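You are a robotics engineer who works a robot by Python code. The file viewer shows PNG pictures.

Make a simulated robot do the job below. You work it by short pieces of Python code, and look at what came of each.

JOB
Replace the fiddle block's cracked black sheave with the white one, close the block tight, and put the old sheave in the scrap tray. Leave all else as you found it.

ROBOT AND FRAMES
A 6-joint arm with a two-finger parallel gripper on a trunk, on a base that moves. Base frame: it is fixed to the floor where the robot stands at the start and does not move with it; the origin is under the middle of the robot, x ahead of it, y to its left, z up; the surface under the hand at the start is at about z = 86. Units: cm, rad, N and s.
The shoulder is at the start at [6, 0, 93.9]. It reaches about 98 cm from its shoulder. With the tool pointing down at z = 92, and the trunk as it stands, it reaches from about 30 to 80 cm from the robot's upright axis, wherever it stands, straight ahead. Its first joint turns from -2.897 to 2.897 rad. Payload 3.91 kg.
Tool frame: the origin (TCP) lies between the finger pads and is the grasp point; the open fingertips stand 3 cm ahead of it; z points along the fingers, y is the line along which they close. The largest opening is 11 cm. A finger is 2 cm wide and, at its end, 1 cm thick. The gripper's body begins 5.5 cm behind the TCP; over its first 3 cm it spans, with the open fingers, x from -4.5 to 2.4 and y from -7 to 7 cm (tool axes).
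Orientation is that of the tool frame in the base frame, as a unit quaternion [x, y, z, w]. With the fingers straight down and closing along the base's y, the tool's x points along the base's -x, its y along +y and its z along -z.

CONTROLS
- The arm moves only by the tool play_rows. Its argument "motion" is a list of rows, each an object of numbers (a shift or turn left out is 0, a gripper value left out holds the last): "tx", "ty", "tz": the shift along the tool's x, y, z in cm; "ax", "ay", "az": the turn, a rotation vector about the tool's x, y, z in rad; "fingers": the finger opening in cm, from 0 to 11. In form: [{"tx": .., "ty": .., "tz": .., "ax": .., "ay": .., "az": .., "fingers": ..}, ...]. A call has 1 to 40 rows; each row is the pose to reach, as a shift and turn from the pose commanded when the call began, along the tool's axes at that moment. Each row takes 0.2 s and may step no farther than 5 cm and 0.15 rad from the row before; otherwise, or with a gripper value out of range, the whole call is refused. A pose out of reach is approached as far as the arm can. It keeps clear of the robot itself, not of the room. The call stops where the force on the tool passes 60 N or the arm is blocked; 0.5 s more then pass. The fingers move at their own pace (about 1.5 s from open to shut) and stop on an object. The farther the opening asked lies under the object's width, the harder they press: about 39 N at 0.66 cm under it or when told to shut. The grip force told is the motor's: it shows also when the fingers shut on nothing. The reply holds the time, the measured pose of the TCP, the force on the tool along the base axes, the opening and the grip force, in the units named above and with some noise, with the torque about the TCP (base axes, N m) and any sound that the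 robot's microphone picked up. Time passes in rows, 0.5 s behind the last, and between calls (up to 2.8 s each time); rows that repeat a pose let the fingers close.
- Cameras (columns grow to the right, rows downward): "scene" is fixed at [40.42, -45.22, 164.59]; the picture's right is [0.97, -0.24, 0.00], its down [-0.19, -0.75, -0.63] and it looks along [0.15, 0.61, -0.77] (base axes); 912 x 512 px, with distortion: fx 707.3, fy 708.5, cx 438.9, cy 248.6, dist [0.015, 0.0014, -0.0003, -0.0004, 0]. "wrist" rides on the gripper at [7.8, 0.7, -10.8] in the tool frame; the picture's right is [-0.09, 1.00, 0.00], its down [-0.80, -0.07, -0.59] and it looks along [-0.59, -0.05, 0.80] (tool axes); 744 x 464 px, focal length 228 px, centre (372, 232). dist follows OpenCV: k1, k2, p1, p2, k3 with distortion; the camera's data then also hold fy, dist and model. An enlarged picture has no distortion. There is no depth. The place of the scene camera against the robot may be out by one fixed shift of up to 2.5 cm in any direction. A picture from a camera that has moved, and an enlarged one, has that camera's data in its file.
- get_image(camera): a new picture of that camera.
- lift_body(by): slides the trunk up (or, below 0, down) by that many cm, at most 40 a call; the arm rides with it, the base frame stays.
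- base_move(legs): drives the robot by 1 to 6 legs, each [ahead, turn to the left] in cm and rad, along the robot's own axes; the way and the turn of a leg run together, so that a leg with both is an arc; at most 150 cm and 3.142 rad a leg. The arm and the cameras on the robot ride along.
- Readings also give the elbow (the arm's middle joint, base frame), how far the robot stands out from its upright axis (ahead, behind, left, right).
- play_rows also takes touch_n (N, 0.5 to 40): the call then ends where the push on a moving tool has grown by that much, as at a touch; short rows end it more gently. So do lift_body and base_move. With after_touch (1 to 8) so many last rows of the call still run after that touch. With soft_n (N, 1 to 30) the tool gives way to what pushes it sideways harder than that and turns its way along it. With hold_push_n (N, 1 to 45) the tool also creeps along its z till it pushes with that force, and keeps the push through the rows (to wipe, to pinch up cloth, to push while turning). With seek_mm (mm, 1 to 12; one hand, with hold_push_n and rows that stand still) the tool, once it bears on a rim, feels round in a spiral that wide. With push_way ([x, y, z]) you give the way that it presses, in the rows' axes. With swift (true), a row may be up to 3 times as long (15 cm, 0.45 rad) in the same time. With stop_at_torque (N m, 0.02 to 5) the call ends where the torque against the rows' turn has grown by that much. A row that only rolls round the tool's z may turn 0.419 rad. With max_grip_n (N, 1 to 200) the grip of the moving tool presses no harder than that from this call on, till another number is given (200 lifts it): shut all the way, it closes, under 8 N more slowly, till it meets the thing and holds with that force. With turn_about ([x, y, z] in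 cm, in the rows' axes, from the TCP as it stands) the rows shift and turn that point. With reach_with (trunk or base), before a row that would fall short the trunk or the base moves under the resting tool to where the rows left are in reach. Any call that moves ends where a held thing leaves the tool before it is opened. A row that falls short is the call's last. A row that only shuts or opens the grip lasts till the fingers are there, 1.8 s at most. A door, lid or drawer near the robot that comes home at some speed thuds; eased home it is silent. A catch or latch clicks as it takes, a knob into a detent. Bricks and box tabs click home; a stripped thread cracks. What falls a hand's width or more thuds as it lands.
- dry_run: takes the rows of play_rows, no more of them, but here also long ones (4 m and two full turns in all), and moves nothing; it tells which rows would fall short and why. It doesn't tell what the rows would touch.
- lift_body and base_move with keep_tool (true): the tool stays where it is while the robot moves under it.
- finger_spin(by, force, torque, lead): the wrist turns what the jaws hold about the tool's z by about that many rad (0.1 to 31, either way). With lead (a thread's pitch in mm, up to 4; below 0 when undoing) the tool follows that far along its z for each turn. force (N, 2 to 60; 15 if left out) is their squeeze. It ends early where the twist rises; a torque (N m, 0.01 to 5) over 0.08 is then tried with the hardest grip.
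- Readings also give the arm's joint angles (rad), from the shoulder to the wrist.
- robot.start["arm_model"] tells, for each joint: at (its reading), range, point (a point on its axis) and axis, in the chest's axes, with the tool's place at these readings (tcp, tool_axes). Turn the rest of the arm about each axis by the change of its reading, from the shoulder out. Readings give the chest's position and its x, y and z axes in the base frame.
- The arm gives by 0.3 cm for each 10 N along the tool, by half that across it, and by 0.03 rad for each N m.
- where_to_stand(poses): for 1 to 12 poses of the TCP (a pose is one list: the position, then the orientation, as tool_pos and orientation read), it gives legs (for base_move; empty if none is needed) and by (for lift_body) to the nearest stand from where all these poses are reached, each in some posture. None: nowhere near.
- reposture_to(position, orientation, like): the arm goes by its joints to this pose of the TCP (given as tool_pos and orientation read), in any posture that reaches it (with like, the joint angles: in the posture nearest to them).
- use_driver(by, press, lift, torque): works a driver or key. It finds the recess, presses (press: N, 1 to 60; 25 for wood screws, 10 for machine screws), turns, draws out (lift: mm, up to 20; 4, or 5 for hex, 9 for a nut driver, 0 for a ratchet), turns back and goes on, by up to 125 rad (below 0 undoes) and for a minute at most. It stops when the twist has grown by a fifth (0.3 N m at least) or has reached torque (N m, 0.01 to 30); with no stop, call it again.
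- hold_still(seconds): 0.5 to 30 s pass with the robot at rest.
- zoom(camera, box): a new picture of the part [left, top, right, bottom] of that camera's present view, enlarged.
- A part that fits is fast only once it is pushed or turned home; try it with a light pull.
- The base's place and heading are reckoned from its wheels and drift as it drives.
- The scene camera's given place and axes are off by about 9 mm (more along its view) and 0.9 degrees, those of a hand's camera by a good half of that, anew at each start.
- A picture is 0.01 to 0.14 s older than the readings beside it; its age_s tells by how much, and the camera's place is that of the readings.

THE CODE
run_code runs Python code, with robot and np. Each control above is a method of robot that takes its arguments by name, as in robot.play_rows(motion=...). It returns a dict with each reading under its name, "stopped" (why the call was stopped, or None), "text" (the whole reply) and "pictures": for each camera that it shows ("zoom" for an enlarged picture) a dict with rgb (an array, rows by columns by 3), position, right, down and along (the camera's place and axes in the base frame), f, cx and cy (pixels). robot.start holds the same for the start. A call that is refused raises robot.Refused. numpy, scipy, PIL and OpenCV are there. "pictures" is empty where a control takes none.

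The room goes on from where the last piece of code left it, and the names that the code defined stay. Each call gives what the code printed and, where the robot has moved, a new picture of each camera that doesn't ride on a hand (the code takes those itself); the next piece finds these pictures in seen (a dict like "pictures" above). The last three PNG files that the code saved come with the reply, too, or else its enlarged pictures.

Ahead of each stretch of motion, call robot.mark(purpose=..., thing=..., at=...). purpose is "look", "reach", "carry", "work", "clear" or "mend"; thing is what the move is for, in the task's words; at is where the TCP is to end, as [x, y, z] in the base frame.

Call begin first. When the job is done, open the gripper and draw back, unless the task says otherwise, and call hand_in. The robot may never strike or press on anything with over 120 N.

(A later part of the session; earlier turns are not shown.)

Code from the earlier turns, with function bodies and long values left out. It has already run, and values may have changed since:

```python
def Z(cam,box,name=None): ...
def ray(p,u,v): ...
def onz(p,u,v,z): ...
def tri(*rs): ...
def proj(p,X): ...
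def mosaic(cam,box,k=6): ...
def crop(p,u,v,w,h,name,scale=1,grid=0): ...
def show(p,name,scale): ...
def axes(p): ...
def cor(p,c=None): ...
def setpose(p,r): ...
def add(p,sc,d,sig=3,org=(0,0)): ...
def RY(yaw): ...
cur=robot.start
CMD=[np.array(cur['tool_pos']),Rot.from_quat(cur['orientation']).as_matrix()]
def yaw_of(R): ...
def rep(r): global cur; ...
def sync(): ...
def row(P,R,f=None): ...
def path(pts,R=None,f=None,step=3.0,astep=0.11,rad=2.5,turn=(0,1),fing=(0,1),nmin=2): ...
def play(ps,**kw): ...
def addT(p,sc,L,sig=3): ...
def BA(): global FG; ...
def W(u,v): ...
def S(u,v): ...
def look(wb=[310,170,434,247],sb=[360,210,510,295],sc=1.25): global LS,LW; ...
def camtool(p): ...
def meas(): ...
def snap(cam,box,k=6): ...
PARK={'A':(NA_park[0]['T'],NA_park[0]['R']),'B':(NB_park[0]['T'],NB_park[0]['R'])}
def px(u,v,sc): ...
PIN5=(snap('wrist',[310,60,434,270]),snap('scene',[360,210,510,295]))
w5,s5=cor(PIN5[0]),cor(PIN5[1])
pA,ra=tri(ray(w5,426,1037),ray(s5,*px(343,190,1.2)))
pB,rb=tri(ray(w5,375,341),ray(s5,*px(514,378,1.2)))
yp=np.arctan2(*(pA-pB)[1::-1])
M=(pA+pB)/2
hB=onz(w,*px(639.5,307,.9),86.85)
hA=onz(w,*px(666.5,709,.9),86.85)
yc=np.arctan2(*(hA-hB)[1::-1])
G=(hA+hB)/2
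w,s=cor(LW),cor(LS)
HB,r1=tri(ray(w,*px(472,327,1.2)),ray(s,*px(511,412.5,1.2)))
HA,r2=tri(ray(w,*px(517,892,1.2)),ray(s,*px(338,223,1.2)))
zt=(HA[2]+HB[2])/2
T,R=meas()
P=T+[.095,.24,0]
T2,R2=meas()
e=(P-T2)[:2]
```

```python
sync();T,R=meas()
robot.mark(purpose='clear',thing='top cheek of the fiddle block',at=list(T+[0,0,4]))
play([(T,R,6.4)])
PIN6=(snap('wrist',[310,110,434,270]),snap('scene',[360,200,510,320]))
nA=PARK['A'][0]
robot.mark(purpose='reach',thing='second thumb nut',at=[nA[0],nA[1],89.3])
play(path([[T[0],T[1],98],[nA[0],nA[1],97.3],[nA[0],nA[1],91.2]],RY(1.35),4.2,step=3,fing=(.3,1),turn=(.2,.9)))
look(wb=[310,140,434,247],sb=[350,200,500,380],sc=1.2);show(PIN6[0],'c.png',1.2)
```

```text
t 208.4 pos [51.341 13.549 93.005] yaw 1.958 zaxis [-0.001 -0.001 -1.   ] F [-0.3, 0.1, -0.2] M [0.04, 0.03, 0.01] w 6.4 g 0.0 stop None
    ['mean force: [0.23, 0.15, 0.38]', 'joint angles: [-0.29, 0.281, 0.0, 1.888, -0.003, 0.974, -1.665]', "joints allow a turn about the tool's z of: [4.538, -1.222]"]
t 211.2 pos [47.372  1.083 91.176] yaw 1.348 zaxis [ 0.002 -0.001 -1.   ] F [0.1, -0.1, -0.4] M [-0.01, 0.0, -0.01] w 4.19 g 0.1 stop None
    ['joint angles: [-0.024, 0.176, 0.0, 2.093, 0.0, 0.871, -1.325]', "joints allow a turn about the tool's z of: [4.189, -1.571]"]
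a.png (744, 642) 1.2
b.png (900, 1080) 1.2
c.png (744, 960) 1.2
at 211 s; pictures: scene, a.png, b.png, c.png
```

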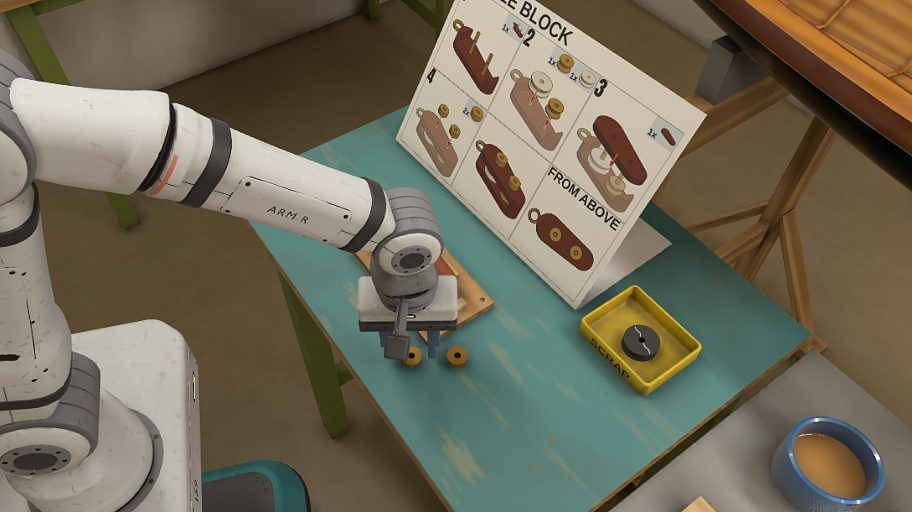

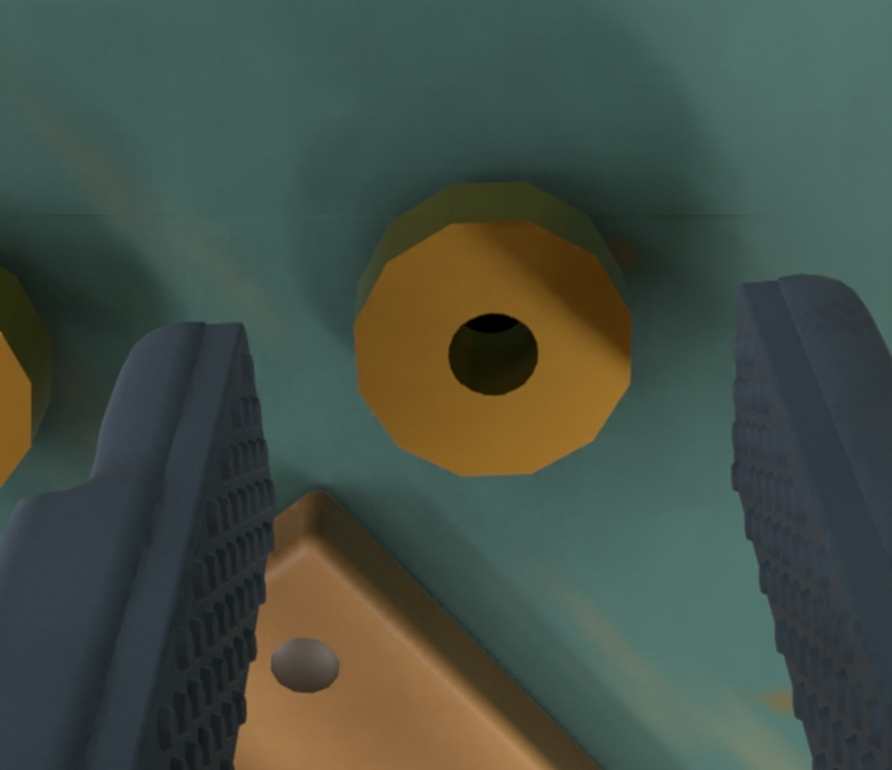

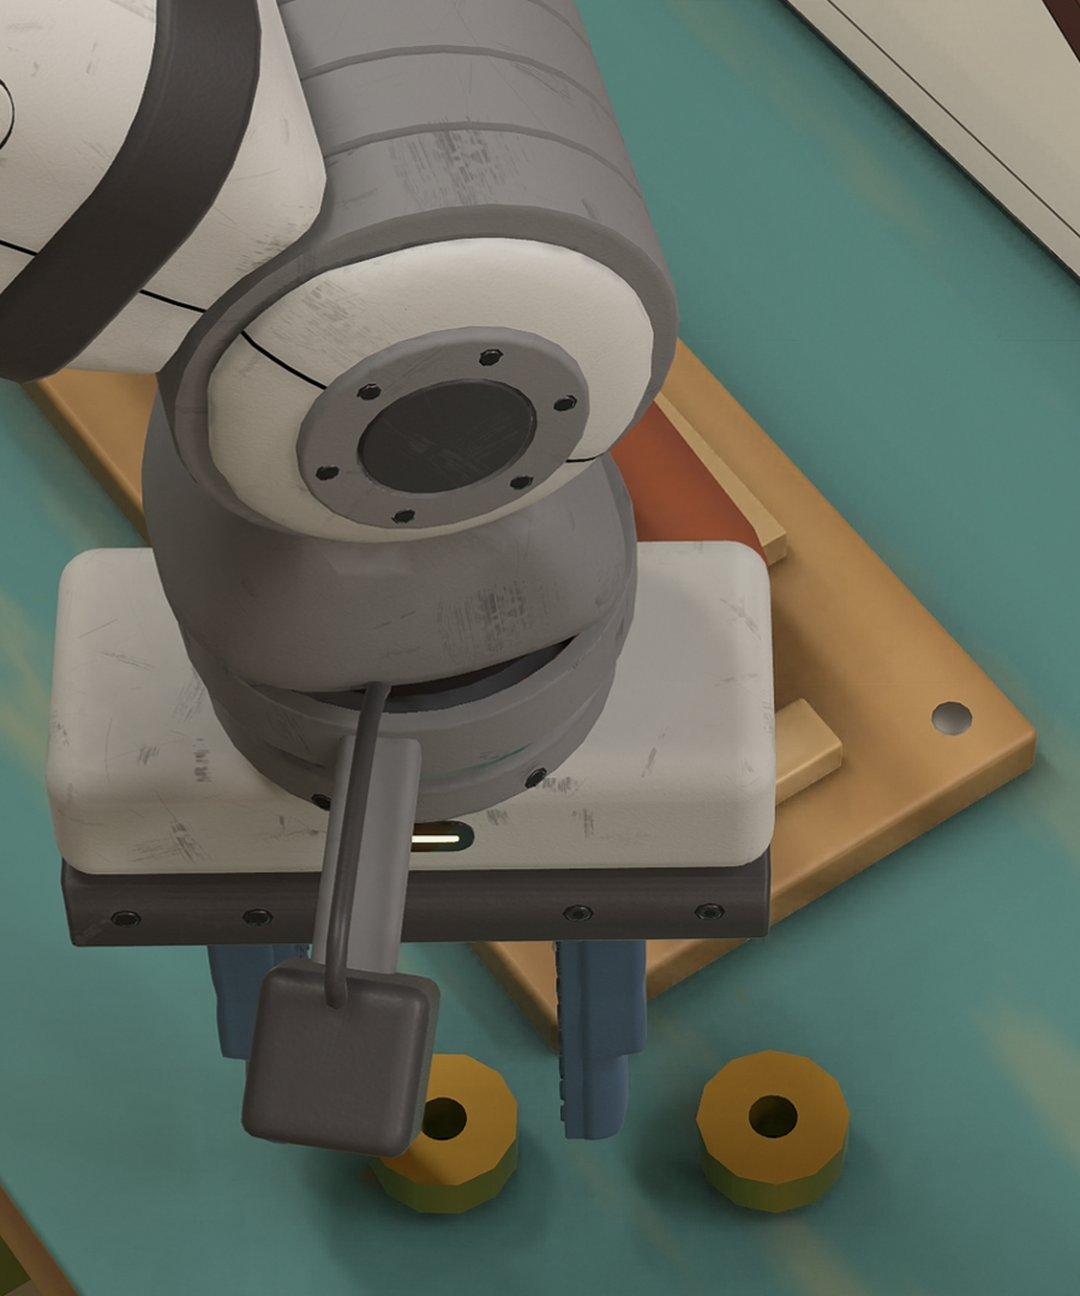

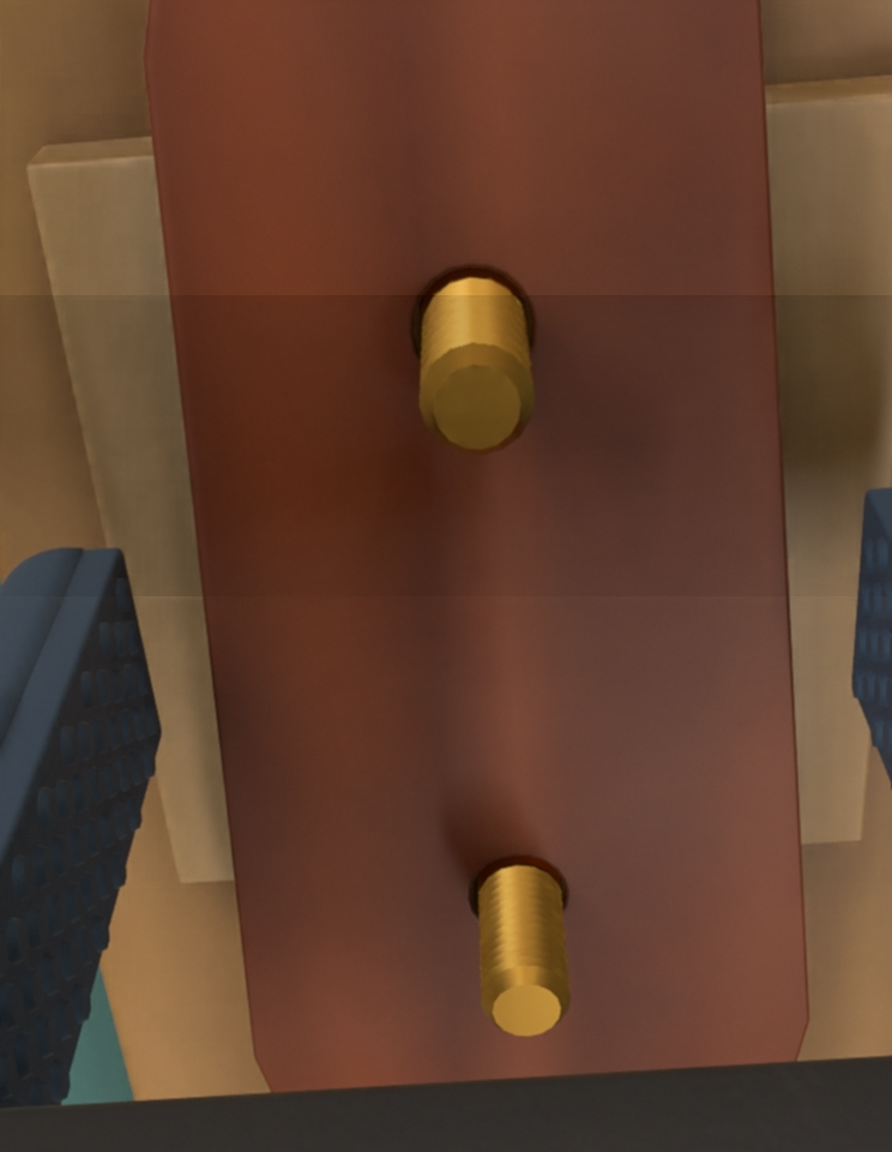

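```python
X=onz(cor(LW),*px(493.5,355,1.2),87.25);print(X,tri(ray(cor(LW),*px(493.5,355,1.2)),ray(cor(LS),*px(442,1118.5,1.2))))
nB=onz(cor(LS),*px(773,1116.5,1.2),87.25);print('nB',nB)
w6=cor(PIN6[0]);pA=onz(w6,*px(526,1010,1.2),92.45);pB=onz(w6,*px(477,407,1.2),92.47);print(pA,pB,onz(cor(PIN6[1]),*px(517.5,453,1.2),92.47))
sync()
play(path([[X[0],X[1],89.3]],RY(1.35),3.7,step=1.0),touch_n=4)
play([(CMD[0],CMD[1],0)])
if 2.2<cur['gripper_width']<2.7:
    robot.mark(purpose='carry',thing='second thumb nut',at=[pA[0],pA[1],94.5])
    play(path([CMD[0]+[0,0,8.8],[pA[0],pA[1],98.3],[pA[0],pA[1],96.4]],RY(1.96),step=3,rad=2))
look();
```

```text
[47.394  1.065 87.25 ] (array([47.427,  0.947, 87.565]), [0.07351814172565993, 0.07351814172565774])
nB [53.137 -0.148 87.25 ]
[50.33  15.955 92.45 ] [52.426 10.887 92.47 ] [52.469 10.872 92.47 ]
t 212.5 pos [47.499  1.012 89.376] yaw 1.348 zaxis [ 0.002  0.002 -1.   ] F [0.0, -0.2, -0.1] M [0.0, -0.02, -0.02] w 3.7 g 0.0 stop None
    ['joint angles: [-0.023, 0.204, 0.0, 2.114, 0.0, 0.822, -1.326]', "joints allow a turn about the tool's z of: [4.363, -1.571]"]
t 213.2 pos [47.599  0.928 89.404] yaw 1.358 zaxis [ 0.003 -0.    -1.   ] F [-0.1, -0.5, -0.1] M [-0.02, -0.02, 0.0] w 2.51 g 39.0 stop None
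    ['mean force: [-0.01, -0.19, 0.05]', 'joint angles: [-0.023, 0.206, 0.0, 2.114, 0.0, 0.822, -1.335]', "joints allow a turn about the tool's z of: [4.363, -1.571]"]
t 216.1 pos [50.487 16.054 96.358] yaw 1.959 zaxis [-0.002 -0.002 -1.   ] F [-0.3, 0.5, -0.8] M [0.0, -0.02, 0.03] w 2.51 g 38.9 stop None
    ['joint angles: [-0.344, 0.243, 0.0, 1.843, 0.0, 1.058, -1.616]', "joints allow a turn about the tool's z of: [4.538, -1.396]"]
a.png (744, 462) 1.25
b.png (900, 510) 1.25
at 216 s; pictures: scene, a.png, b.png
```

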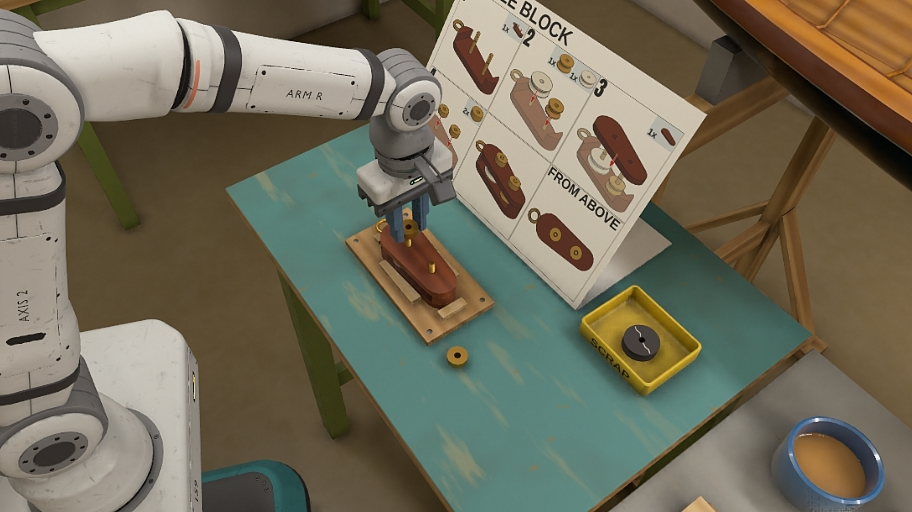

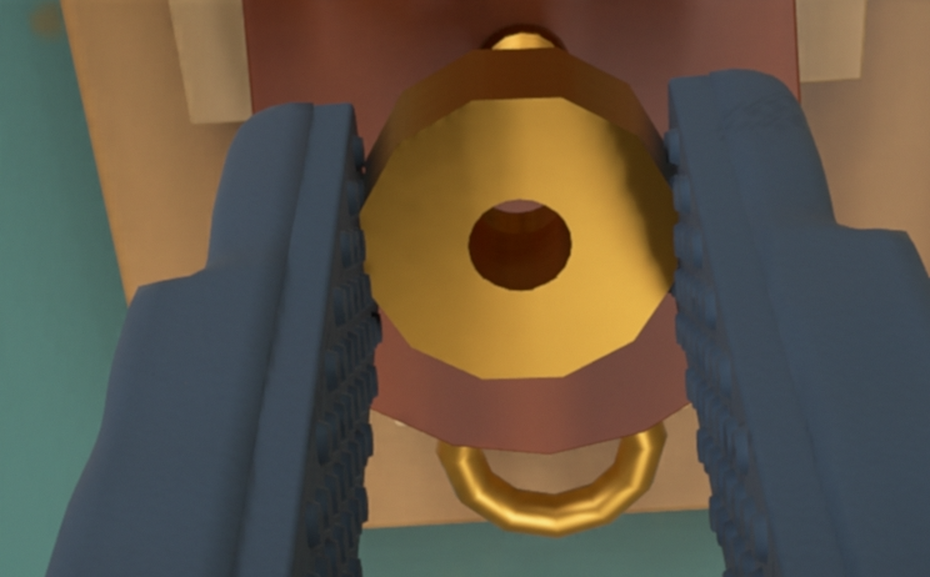

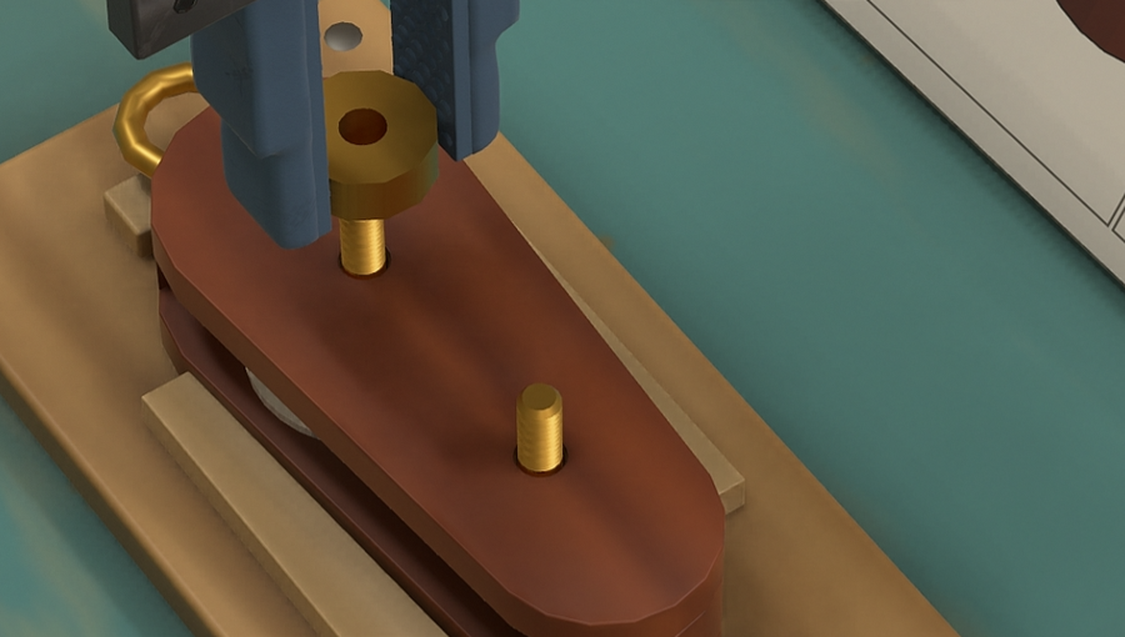

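```python
w,s=cor(LW),cor(LS)
H,r1=tri(ray(w,*px(520,246,1.25)),ray(s,*px(362.5,126.5,1.25)));print(H,r1)
pinA=np.array([50.365,15.91])
def nut_on(H,pin):
    sync();T,R=meas();P=T[:2]+(pin-H[:2]);ztop=T[2]-(H[2]-1.2-92.47);print('shift',pin-H[:2],'contact z',ztop)
    play([([P[0],P[1],z],R,None) for z in (ztop+.4,ztop+.2)])
    T2,R2=meas();e=P-T2[:2];print('err',e)
    if np.linalg.norm(e)<.17:
        Q=P+.7*e
        play([([Q[0],Q[1],ztop-d],R,None) for d in (-.08,.1,.3,.5,.7,.9,1.05,1.2,1.35,1.5,1.65,1.8)],touch_n=6)
nut_on(H,pinA)
look();
```

```text
[50.503 16.033 94.313] [0.021496995883236163, 0.021496995883236038]
shift [-0.138 -0.123] contact z 95.71543972784316
t 216.9 pos [50.309 15.852 96.015] yaw 1.961 zaxis [-0.002  0.    -1.   ] F [-0.3, -0.1, -1.5] M [0.01, 0.0, 0.01] w 2.51 g 39.7 stop None
    ['joint angles: [-0.344, 0.241, 0.0, 1.857, 0.0, 1.045, -1.616]', "joints allow a turn about the tool's z of: [4.538, -1.396]"]
err [0.041 0.078]
t 219.6 pos [50.326 15.898 94.624] yaw 1.959 zaxis [ 0.    -0.001 -1.   ] F [0.0, 0.4, 0.6] M [0.02, -0.02, -0.01] w 2.51 g 38.8 stop stopped in row 11: the force on the tool changed by as much as was asked; the commanded pose now lies on the row's line, as far along as the tool got
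    ['joint angles: [-0.344, 0.257, 0.0, 1.874, 0.0, 1.011, -1.616]', "joints allow a turn about the tool's z of: [4.538, -1.396]", "stopped in row 11: the force on the tool changed by as much as was asked; the commanded pose now lies on the row's line, as far along as the tool got"]
a.png (744, 462) 1.25
b.png (900, 510) 1.25
at 220 s; pictures: scene, a.png, b.png
```

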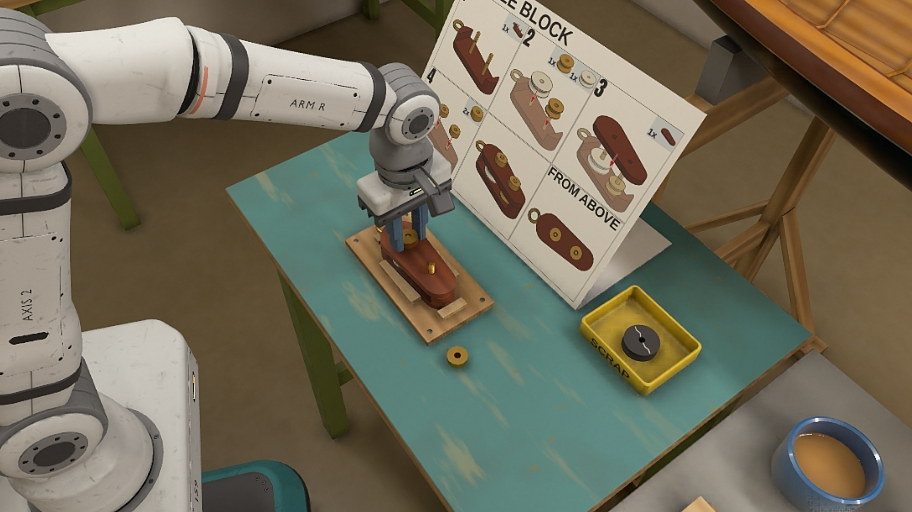

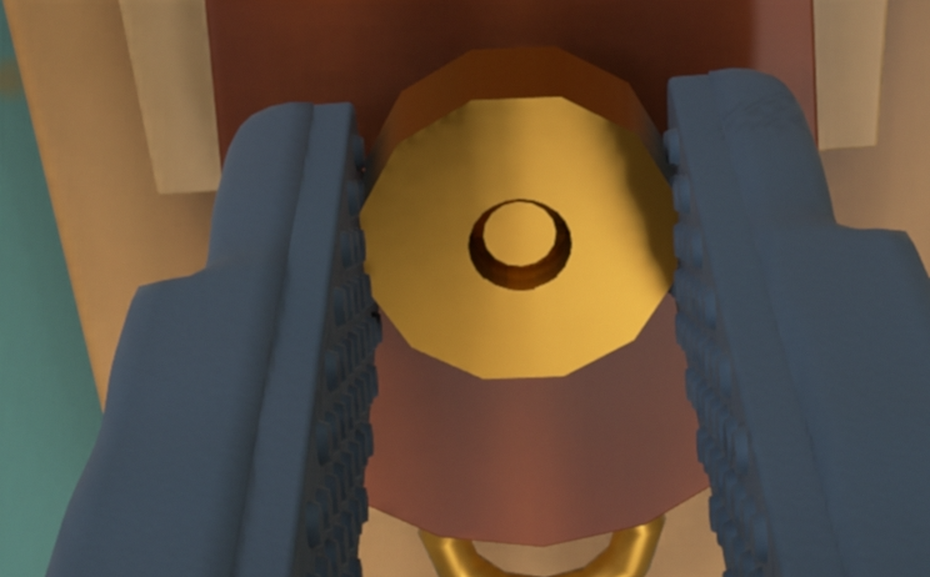

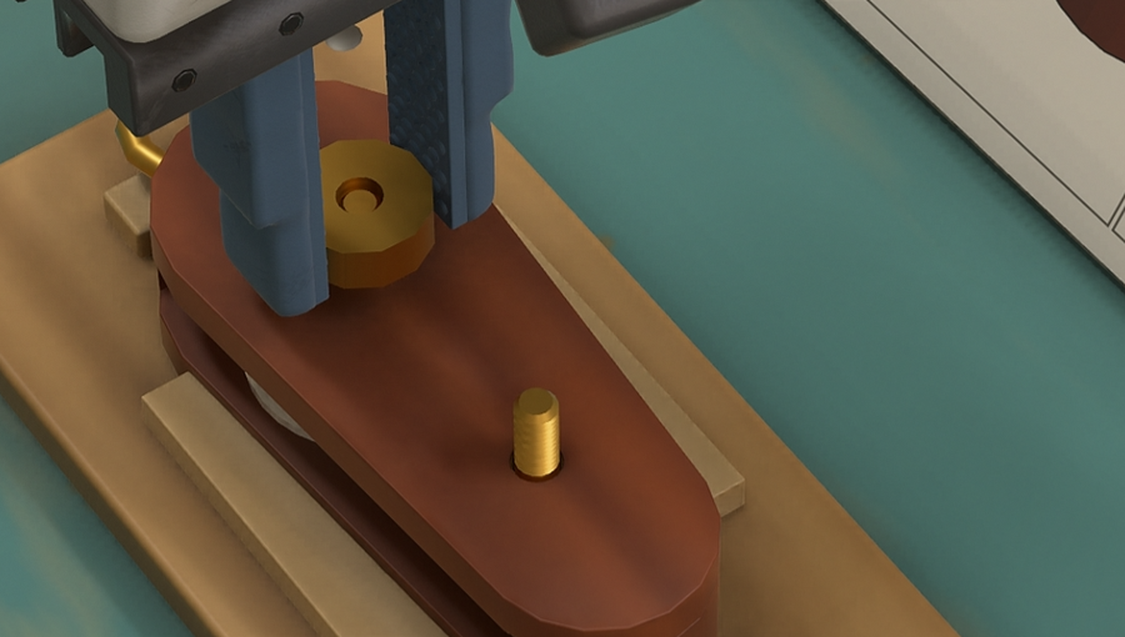

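```python
T,R=meas()
robot.mark(purpose='work',thing='second thumb nut',at=[T[0],T[1],94.1])
r=robot.finger_spin(by=31,force=15,torque=0.5,lead=1.25);rep(r);sync()
look();
```

```text
t 292.1 pos [50.436 15.932 93.967] yaw 0.515 zaxis [-0.009 -0.003 -1.   ] F [-0.1, 0.4, -0.2] M [-0.02, 0.01, 0.01] w 4.01 g 0.0 stop the twist at the wrist rose to the torque asked for
    ['mean force: [0.0, 0.01, 0.04]', 'joint angles: [-0.344, 0.271, 0.0, 1.874, -0.002, 1.005, -0.173]', 'fingers rolled: 27.611', 'strokes: 12', 'stopped: the twist at the wrist rose to the torque asked for']
a.png (744, 462) 1.25
b.png (900, 510) 1.25
at 292 s; pictures: scene, a.png, b.png
```

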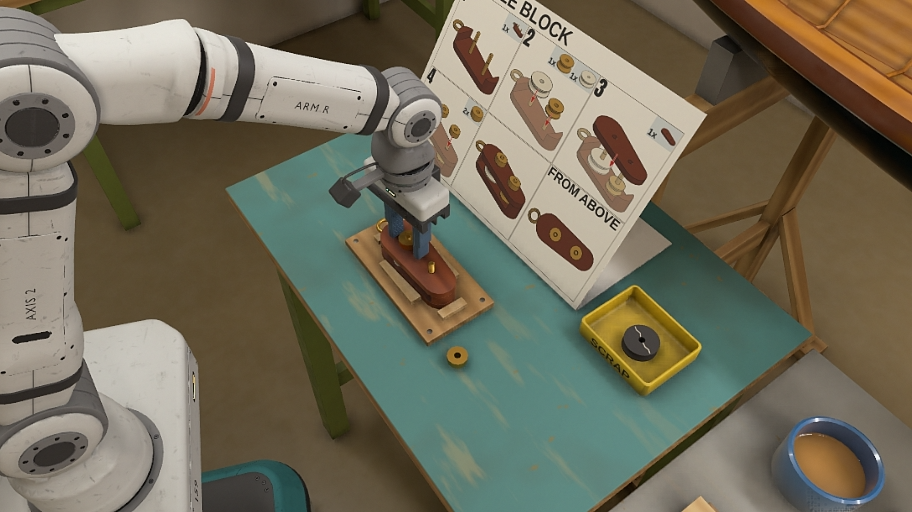

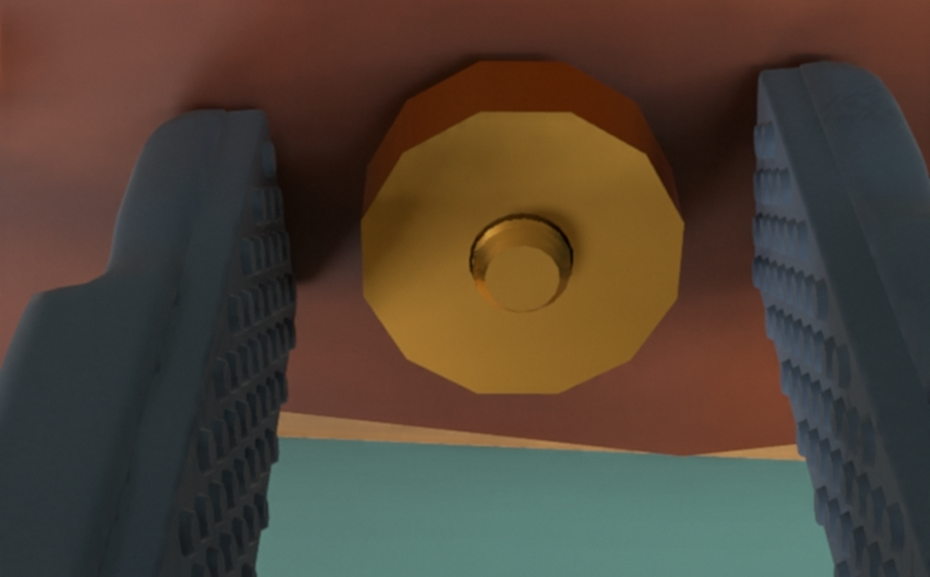

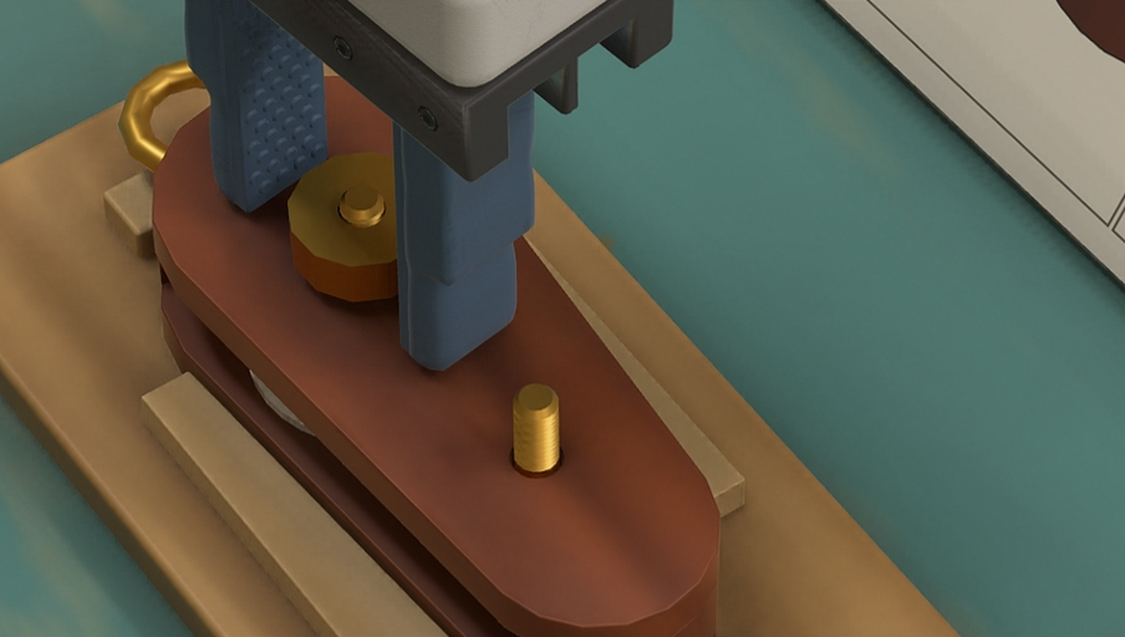

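```python
NA_done=(LW,LS)
pinB=onz(cor(LS),*px(536,397,1.25),92.47)[:2];print(pinB)
T,R=meas();nB=PARK['B'][0]
robot.mark(purpose='reach',thing='first thumb nut',at=[nB[0],nB[1],89.3])
play(path([[T[0],T[1],98.3],[nB[0],nB[1],97.5],[nB[0],nB[1],91.2]],RY(1.96),4.3,step=3,fing=(.3,1),turn=(.15,.92)))
look(wb=[310,140,434,247],sb=[380,300,530,385],sc=1.2);
```

```text
[52.417 10.882]
t 296.6 pos [53.039 -0.247 91.258] yaw 1.961 zaxis [-0.001  0.001 -1.   ] F [-1.1, 0.3, -0.5] M [0.03, 0.02, -0.02] w 4.33 g 0.1 stop None
    ['joint angles: [0.007, 0.297, 0.0, 1.92, 0.002, 0.925, -1.969]', "joints allow a turn about the tool's z of: [4.887, -1.047]"]
a.png (744, 642) 1.2
b.png (900, 510) 1.2
at 297 s; pictures: scene, a.png, b.png
```

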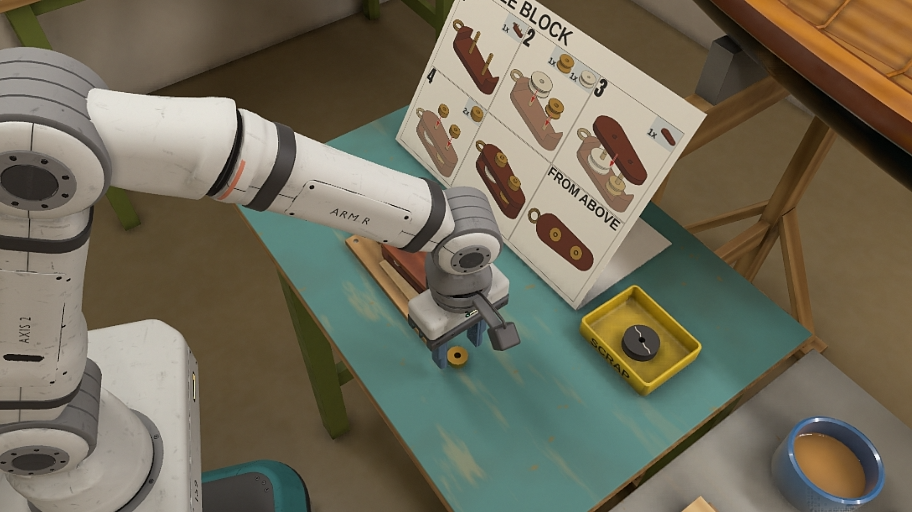

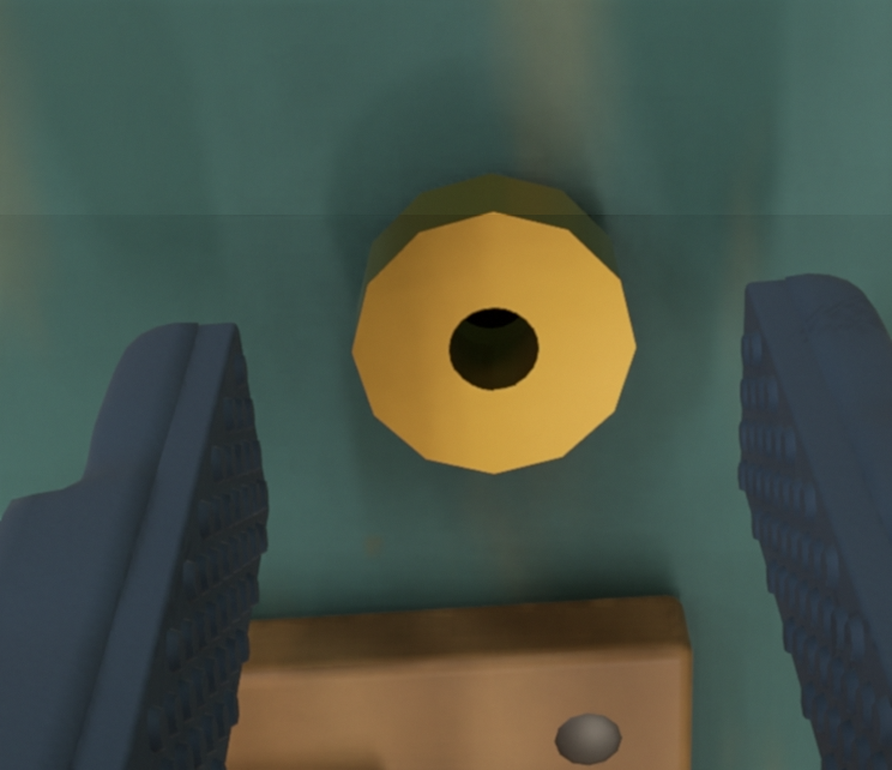

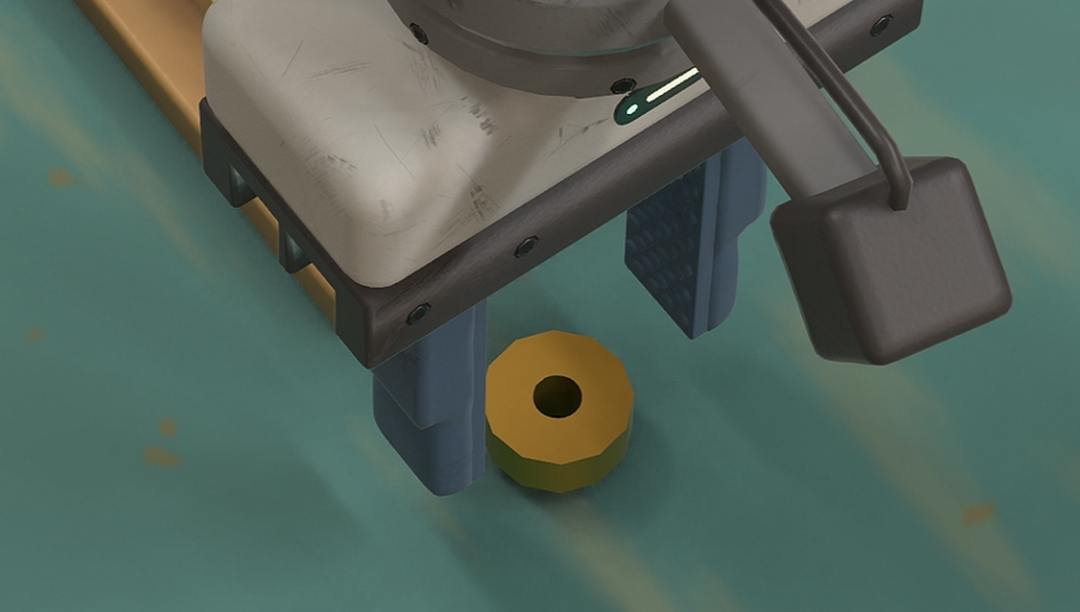

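```python
X=onz(cor(LW),*px(494,349.5,1.2),87.25);print(X)
sync()
play(path([[X[0],X[1],89.35]],RY(1.96),3.7,step=1.0),touch_n=4)
play([(CMD[0],CMD[1],0)])
if 2.2<cur['gripper_width']<2.7:
    robot.mark(purpose='carry',thing='first thumb nut',at=[*pinB,94.6])
    play(path([CMD[0]+[0,0,8.8],[*pinB,98.3],[*pinB,96.4]],RY(1.96),step=3,rad=2))
look();
```

```text
[53.055 -0.265 87.25 ]
t 297.8 pos [53.111 -0.372 89.228] yaw 1.960 zaxis [-0.001  0.002 -1.   ] F [-0.6, -0.5, 0.1] M [-0.01, 0.02, 0.04] w 3.74 g 0.1 stop None
    ['joint angles: [0.009, 0.325, 0.0, 1.943, 0.002, 0.876, -1.97]', "joints allow a turn about the tool's z of: [4.887, -1.047]"]
t 298.6 pos [53.12  -0.363 89.197] yaw 1.960 zaxis [-0.001  0.002 -1.   ] F [0.4, 0.4, 0.3] M [-0.02, 0.02, -0.01] w 2.56 g 39.0 stop None
    ['mean force: [-0.22, -0.24, -0.13]', 'joint angles: [0.009, 0.325, 0.0, 1.943, 0.002, 0.874, -1.969]', "joints allow a turn about the tool's z of: [4.887, -1.047]"]
t 301.2 pos [52.557 10.826 96.216] yaw 1.960 zaxis [ 0.001  0.001 -1.   ] F [-0.1, -0.2, -2.1] M [0.03, -0.01, 0.0] w 2.56 g 39.5 stop None
    ['joint angles: [-0.225, 0.253, 0.0, 1.831, 0.002, 1.058, -1.735]', "joints allow a turn about the tool's z of: [4.712, -1.222]"]
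a.png (744, 462) 1.25
b.png (900, 510) 1.25
at 301 s; pictures: scene, a.png, b.png
```

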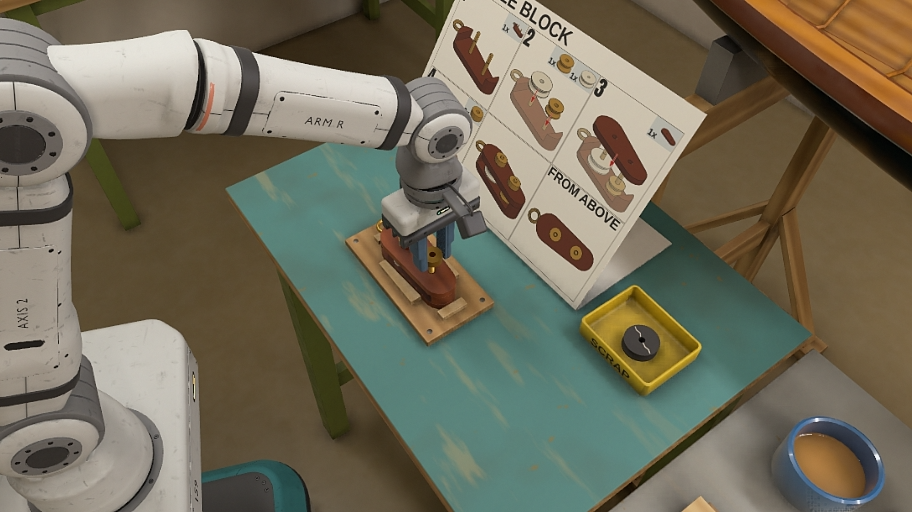

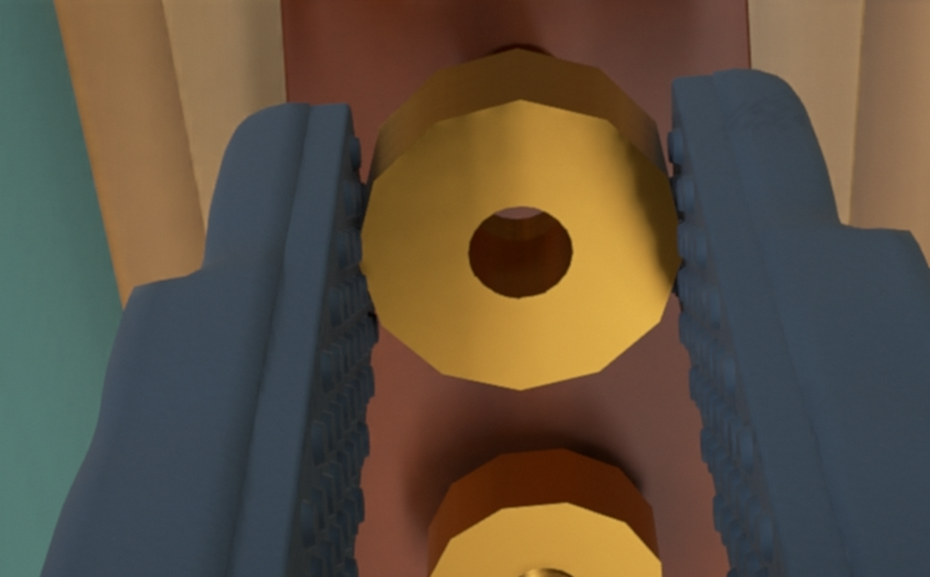

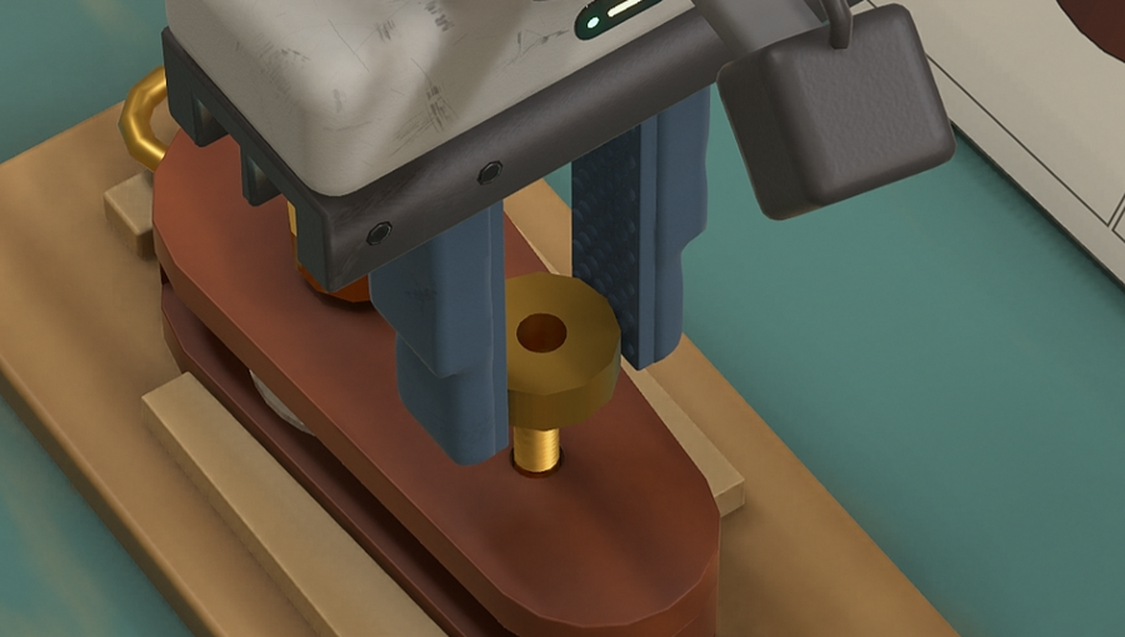

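```python
w,s=cor(LW),cor(LS)
H,r1=tri(ray(w,*px(520.5,252.5,1.25)),ray(s,*px(541.5,332.5,1.25)));print(H,r1)
nut_on(H,pinB+[-.01,-.02])
look();
```

```text
[52.54  10.878 94.213] [0.012613677166717182, 0.012613677166722575]
shift [-0.133 -0.016] contact z 95.67300984433194
t 301.8 pos [52.159 10.733 95.938] yaw 1.959 zaxis [-0.002  0.001 -1.   ] F [-1.1, 0.5, 0.0] M [0.01, 0.03, 0.02] w 2.56 g 39.7 stop None
    ['joint angles: [-0.227, 0.253, 0.0, 1.841, 0.002, 1.049, -1.733]', "joints allow a turn about the tool's z of: [4.712, -1.222]"]
err [0.265 0.077]
a.png (744, 462) 1.25
b.png (900, 510) 1.25
at 302 s; pictures: scene, a.png, b.png
```

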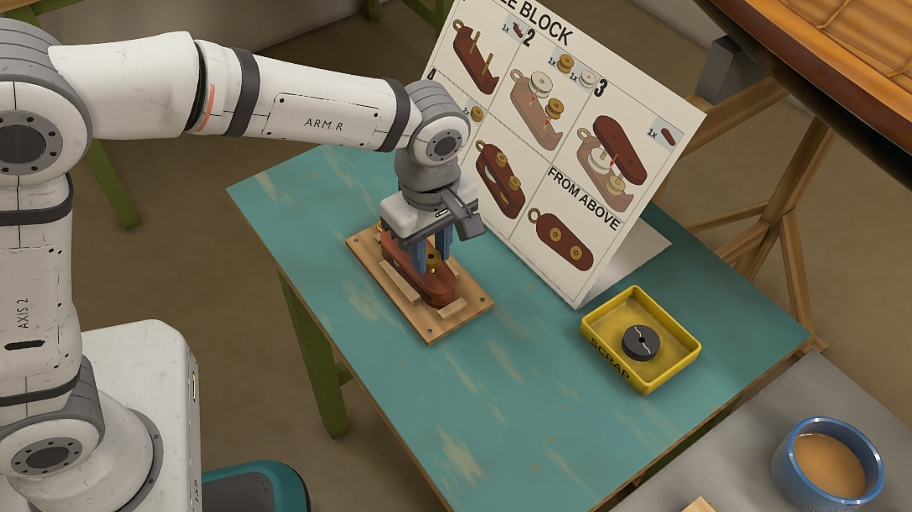

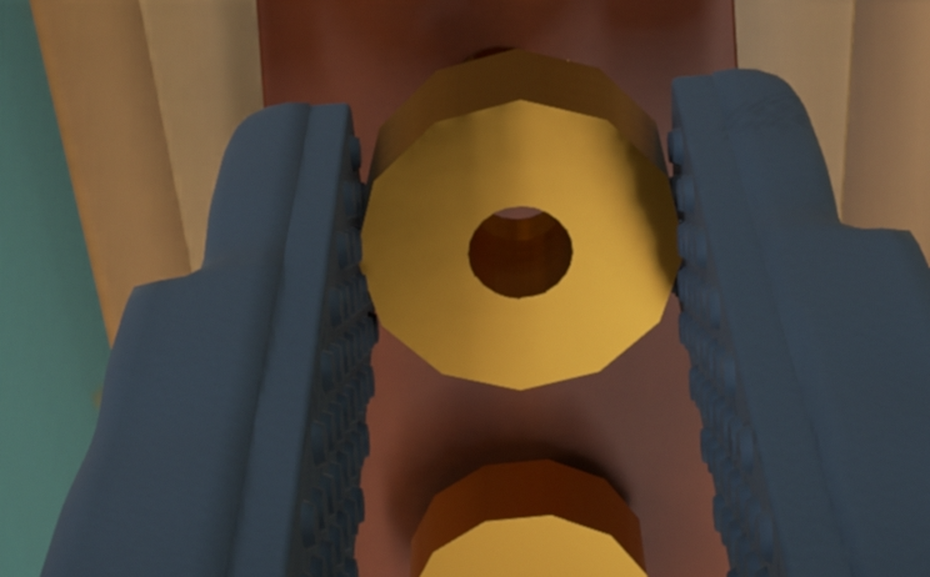

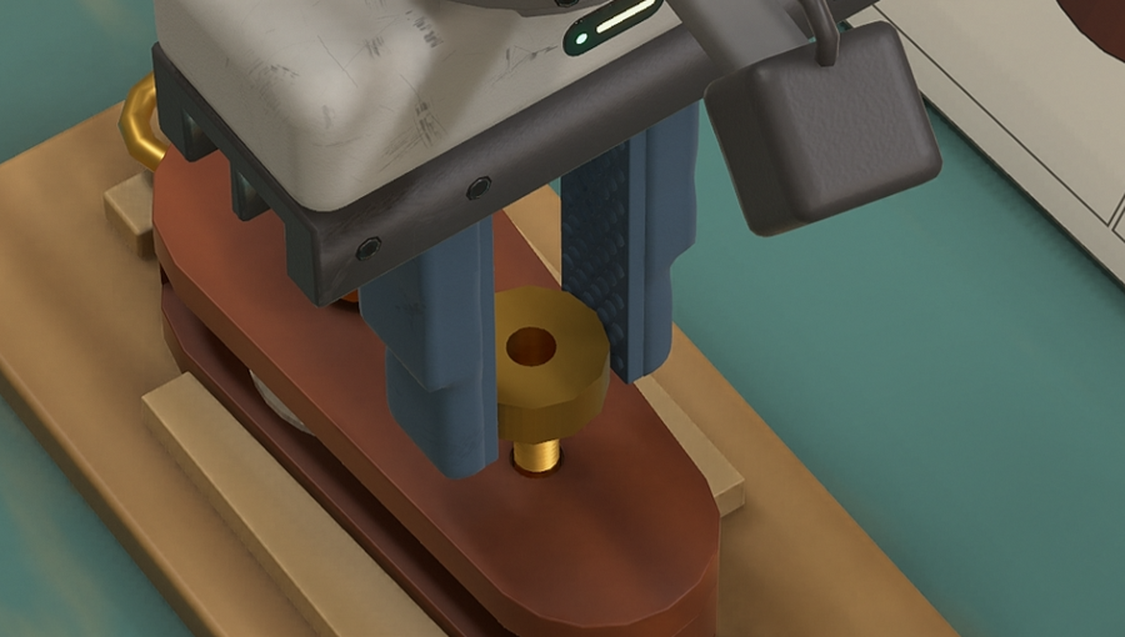

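```python
H=onz(cor(LS),*px(531,346.5,1.25),93.89);e=pinB-H[:2];print(H,e)
sync();T,R=meas();Q=T[:2]+e;ztop=95.67
if np.linalg.norm(e)<.2:
    play([([Q[0],Q[1],ztop-d],R,None) for d in (-.15,0,.15,.3,.5,.7,.9,1.05,1.2,1.35,1.5,1.65,1.8)],touch_n=6)
look();
```

```text
[52.347 10.888 93.89 ] [ 0.069 -0.005]
t 304.7 pos [52.319 10.761 94.496] yaw 1.961 zaxis [-0.001  0.001 -1.   ] F [0.0, -0.7, 1.0] M [0.0, 0.0, 0.04] w 2.56 g 38.8 stop stopped in row 12: the force on the tool changed by as much as was asked; the commanded pose now lies on the row's line, as far along as the tool got
    ['joint angles: [-0.227, 0.269, 0.0, 1.861, 0.002, 1.012, -1.733]', "joints allow a turn about the tool's z of: [4.712, -1.222]", "stopped in row 12: the force on the tool changed by as much as was asked; the commanded pose now lies on the row's line, as far along as the tool got"]
a.png (744, 462) 1.25
b.png (900, 510) 1.25
at 305 s; pictures: scene, a.png, b.png
```

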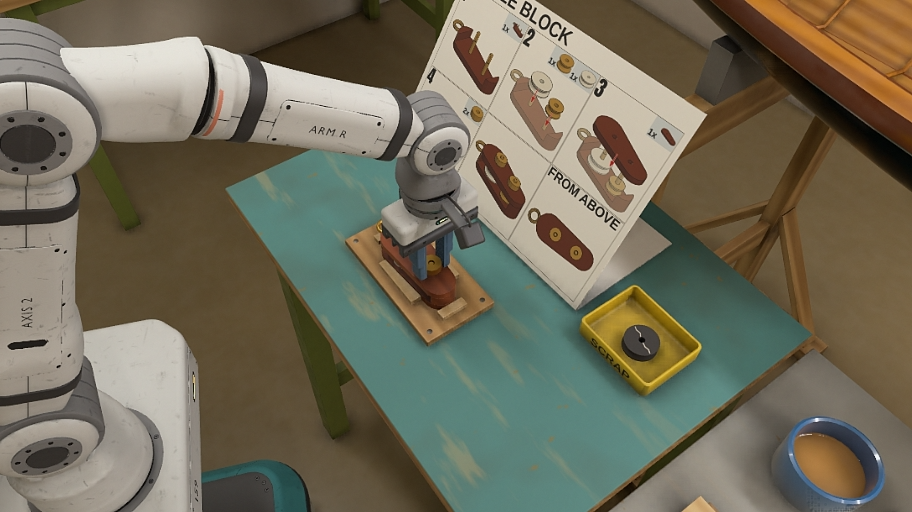

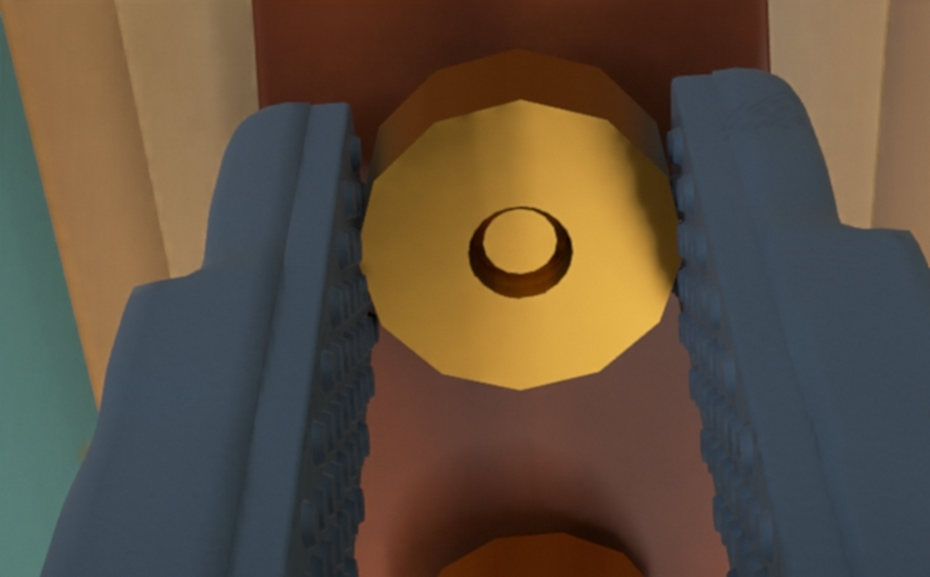

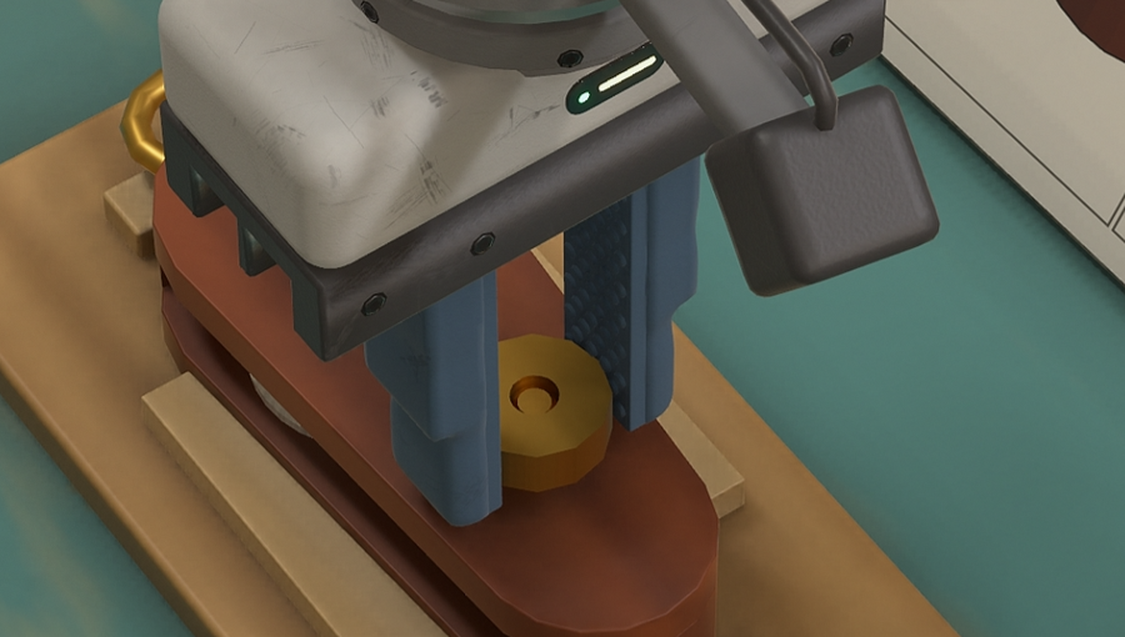

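```python
T,R=meas()
robot.mark(purpose='work',thing='first thumb nut',at=[T[0],T[1],93.95])
r=robot.finger_spin(by=31,force=15,torque=0.5,lead=1.25);rep(r);sync()
look();
```

```text
t 366.2 pos [52.321 10.698 93.792] yaw -2.418 zaxis [-0.01   0.011 -1.   ] F [-0.8, -0.6, 1.4] M [-0.01, -0.02, -0.03] w 4.13 g 0.1 stop None
    ['mean force: [-0.54, 0.55, 0.16]', 'joint angles: [-0.222, 0.278, 0.0, 1.868, 0.014, 1.004, 2.632]', 'fingers rolled: 29.496', 'strokes: 10']
a.png (744, 462) 1.25
b.png (900, 510) 1.25
at 366 s; pictures: scene, a.png, b.png
```

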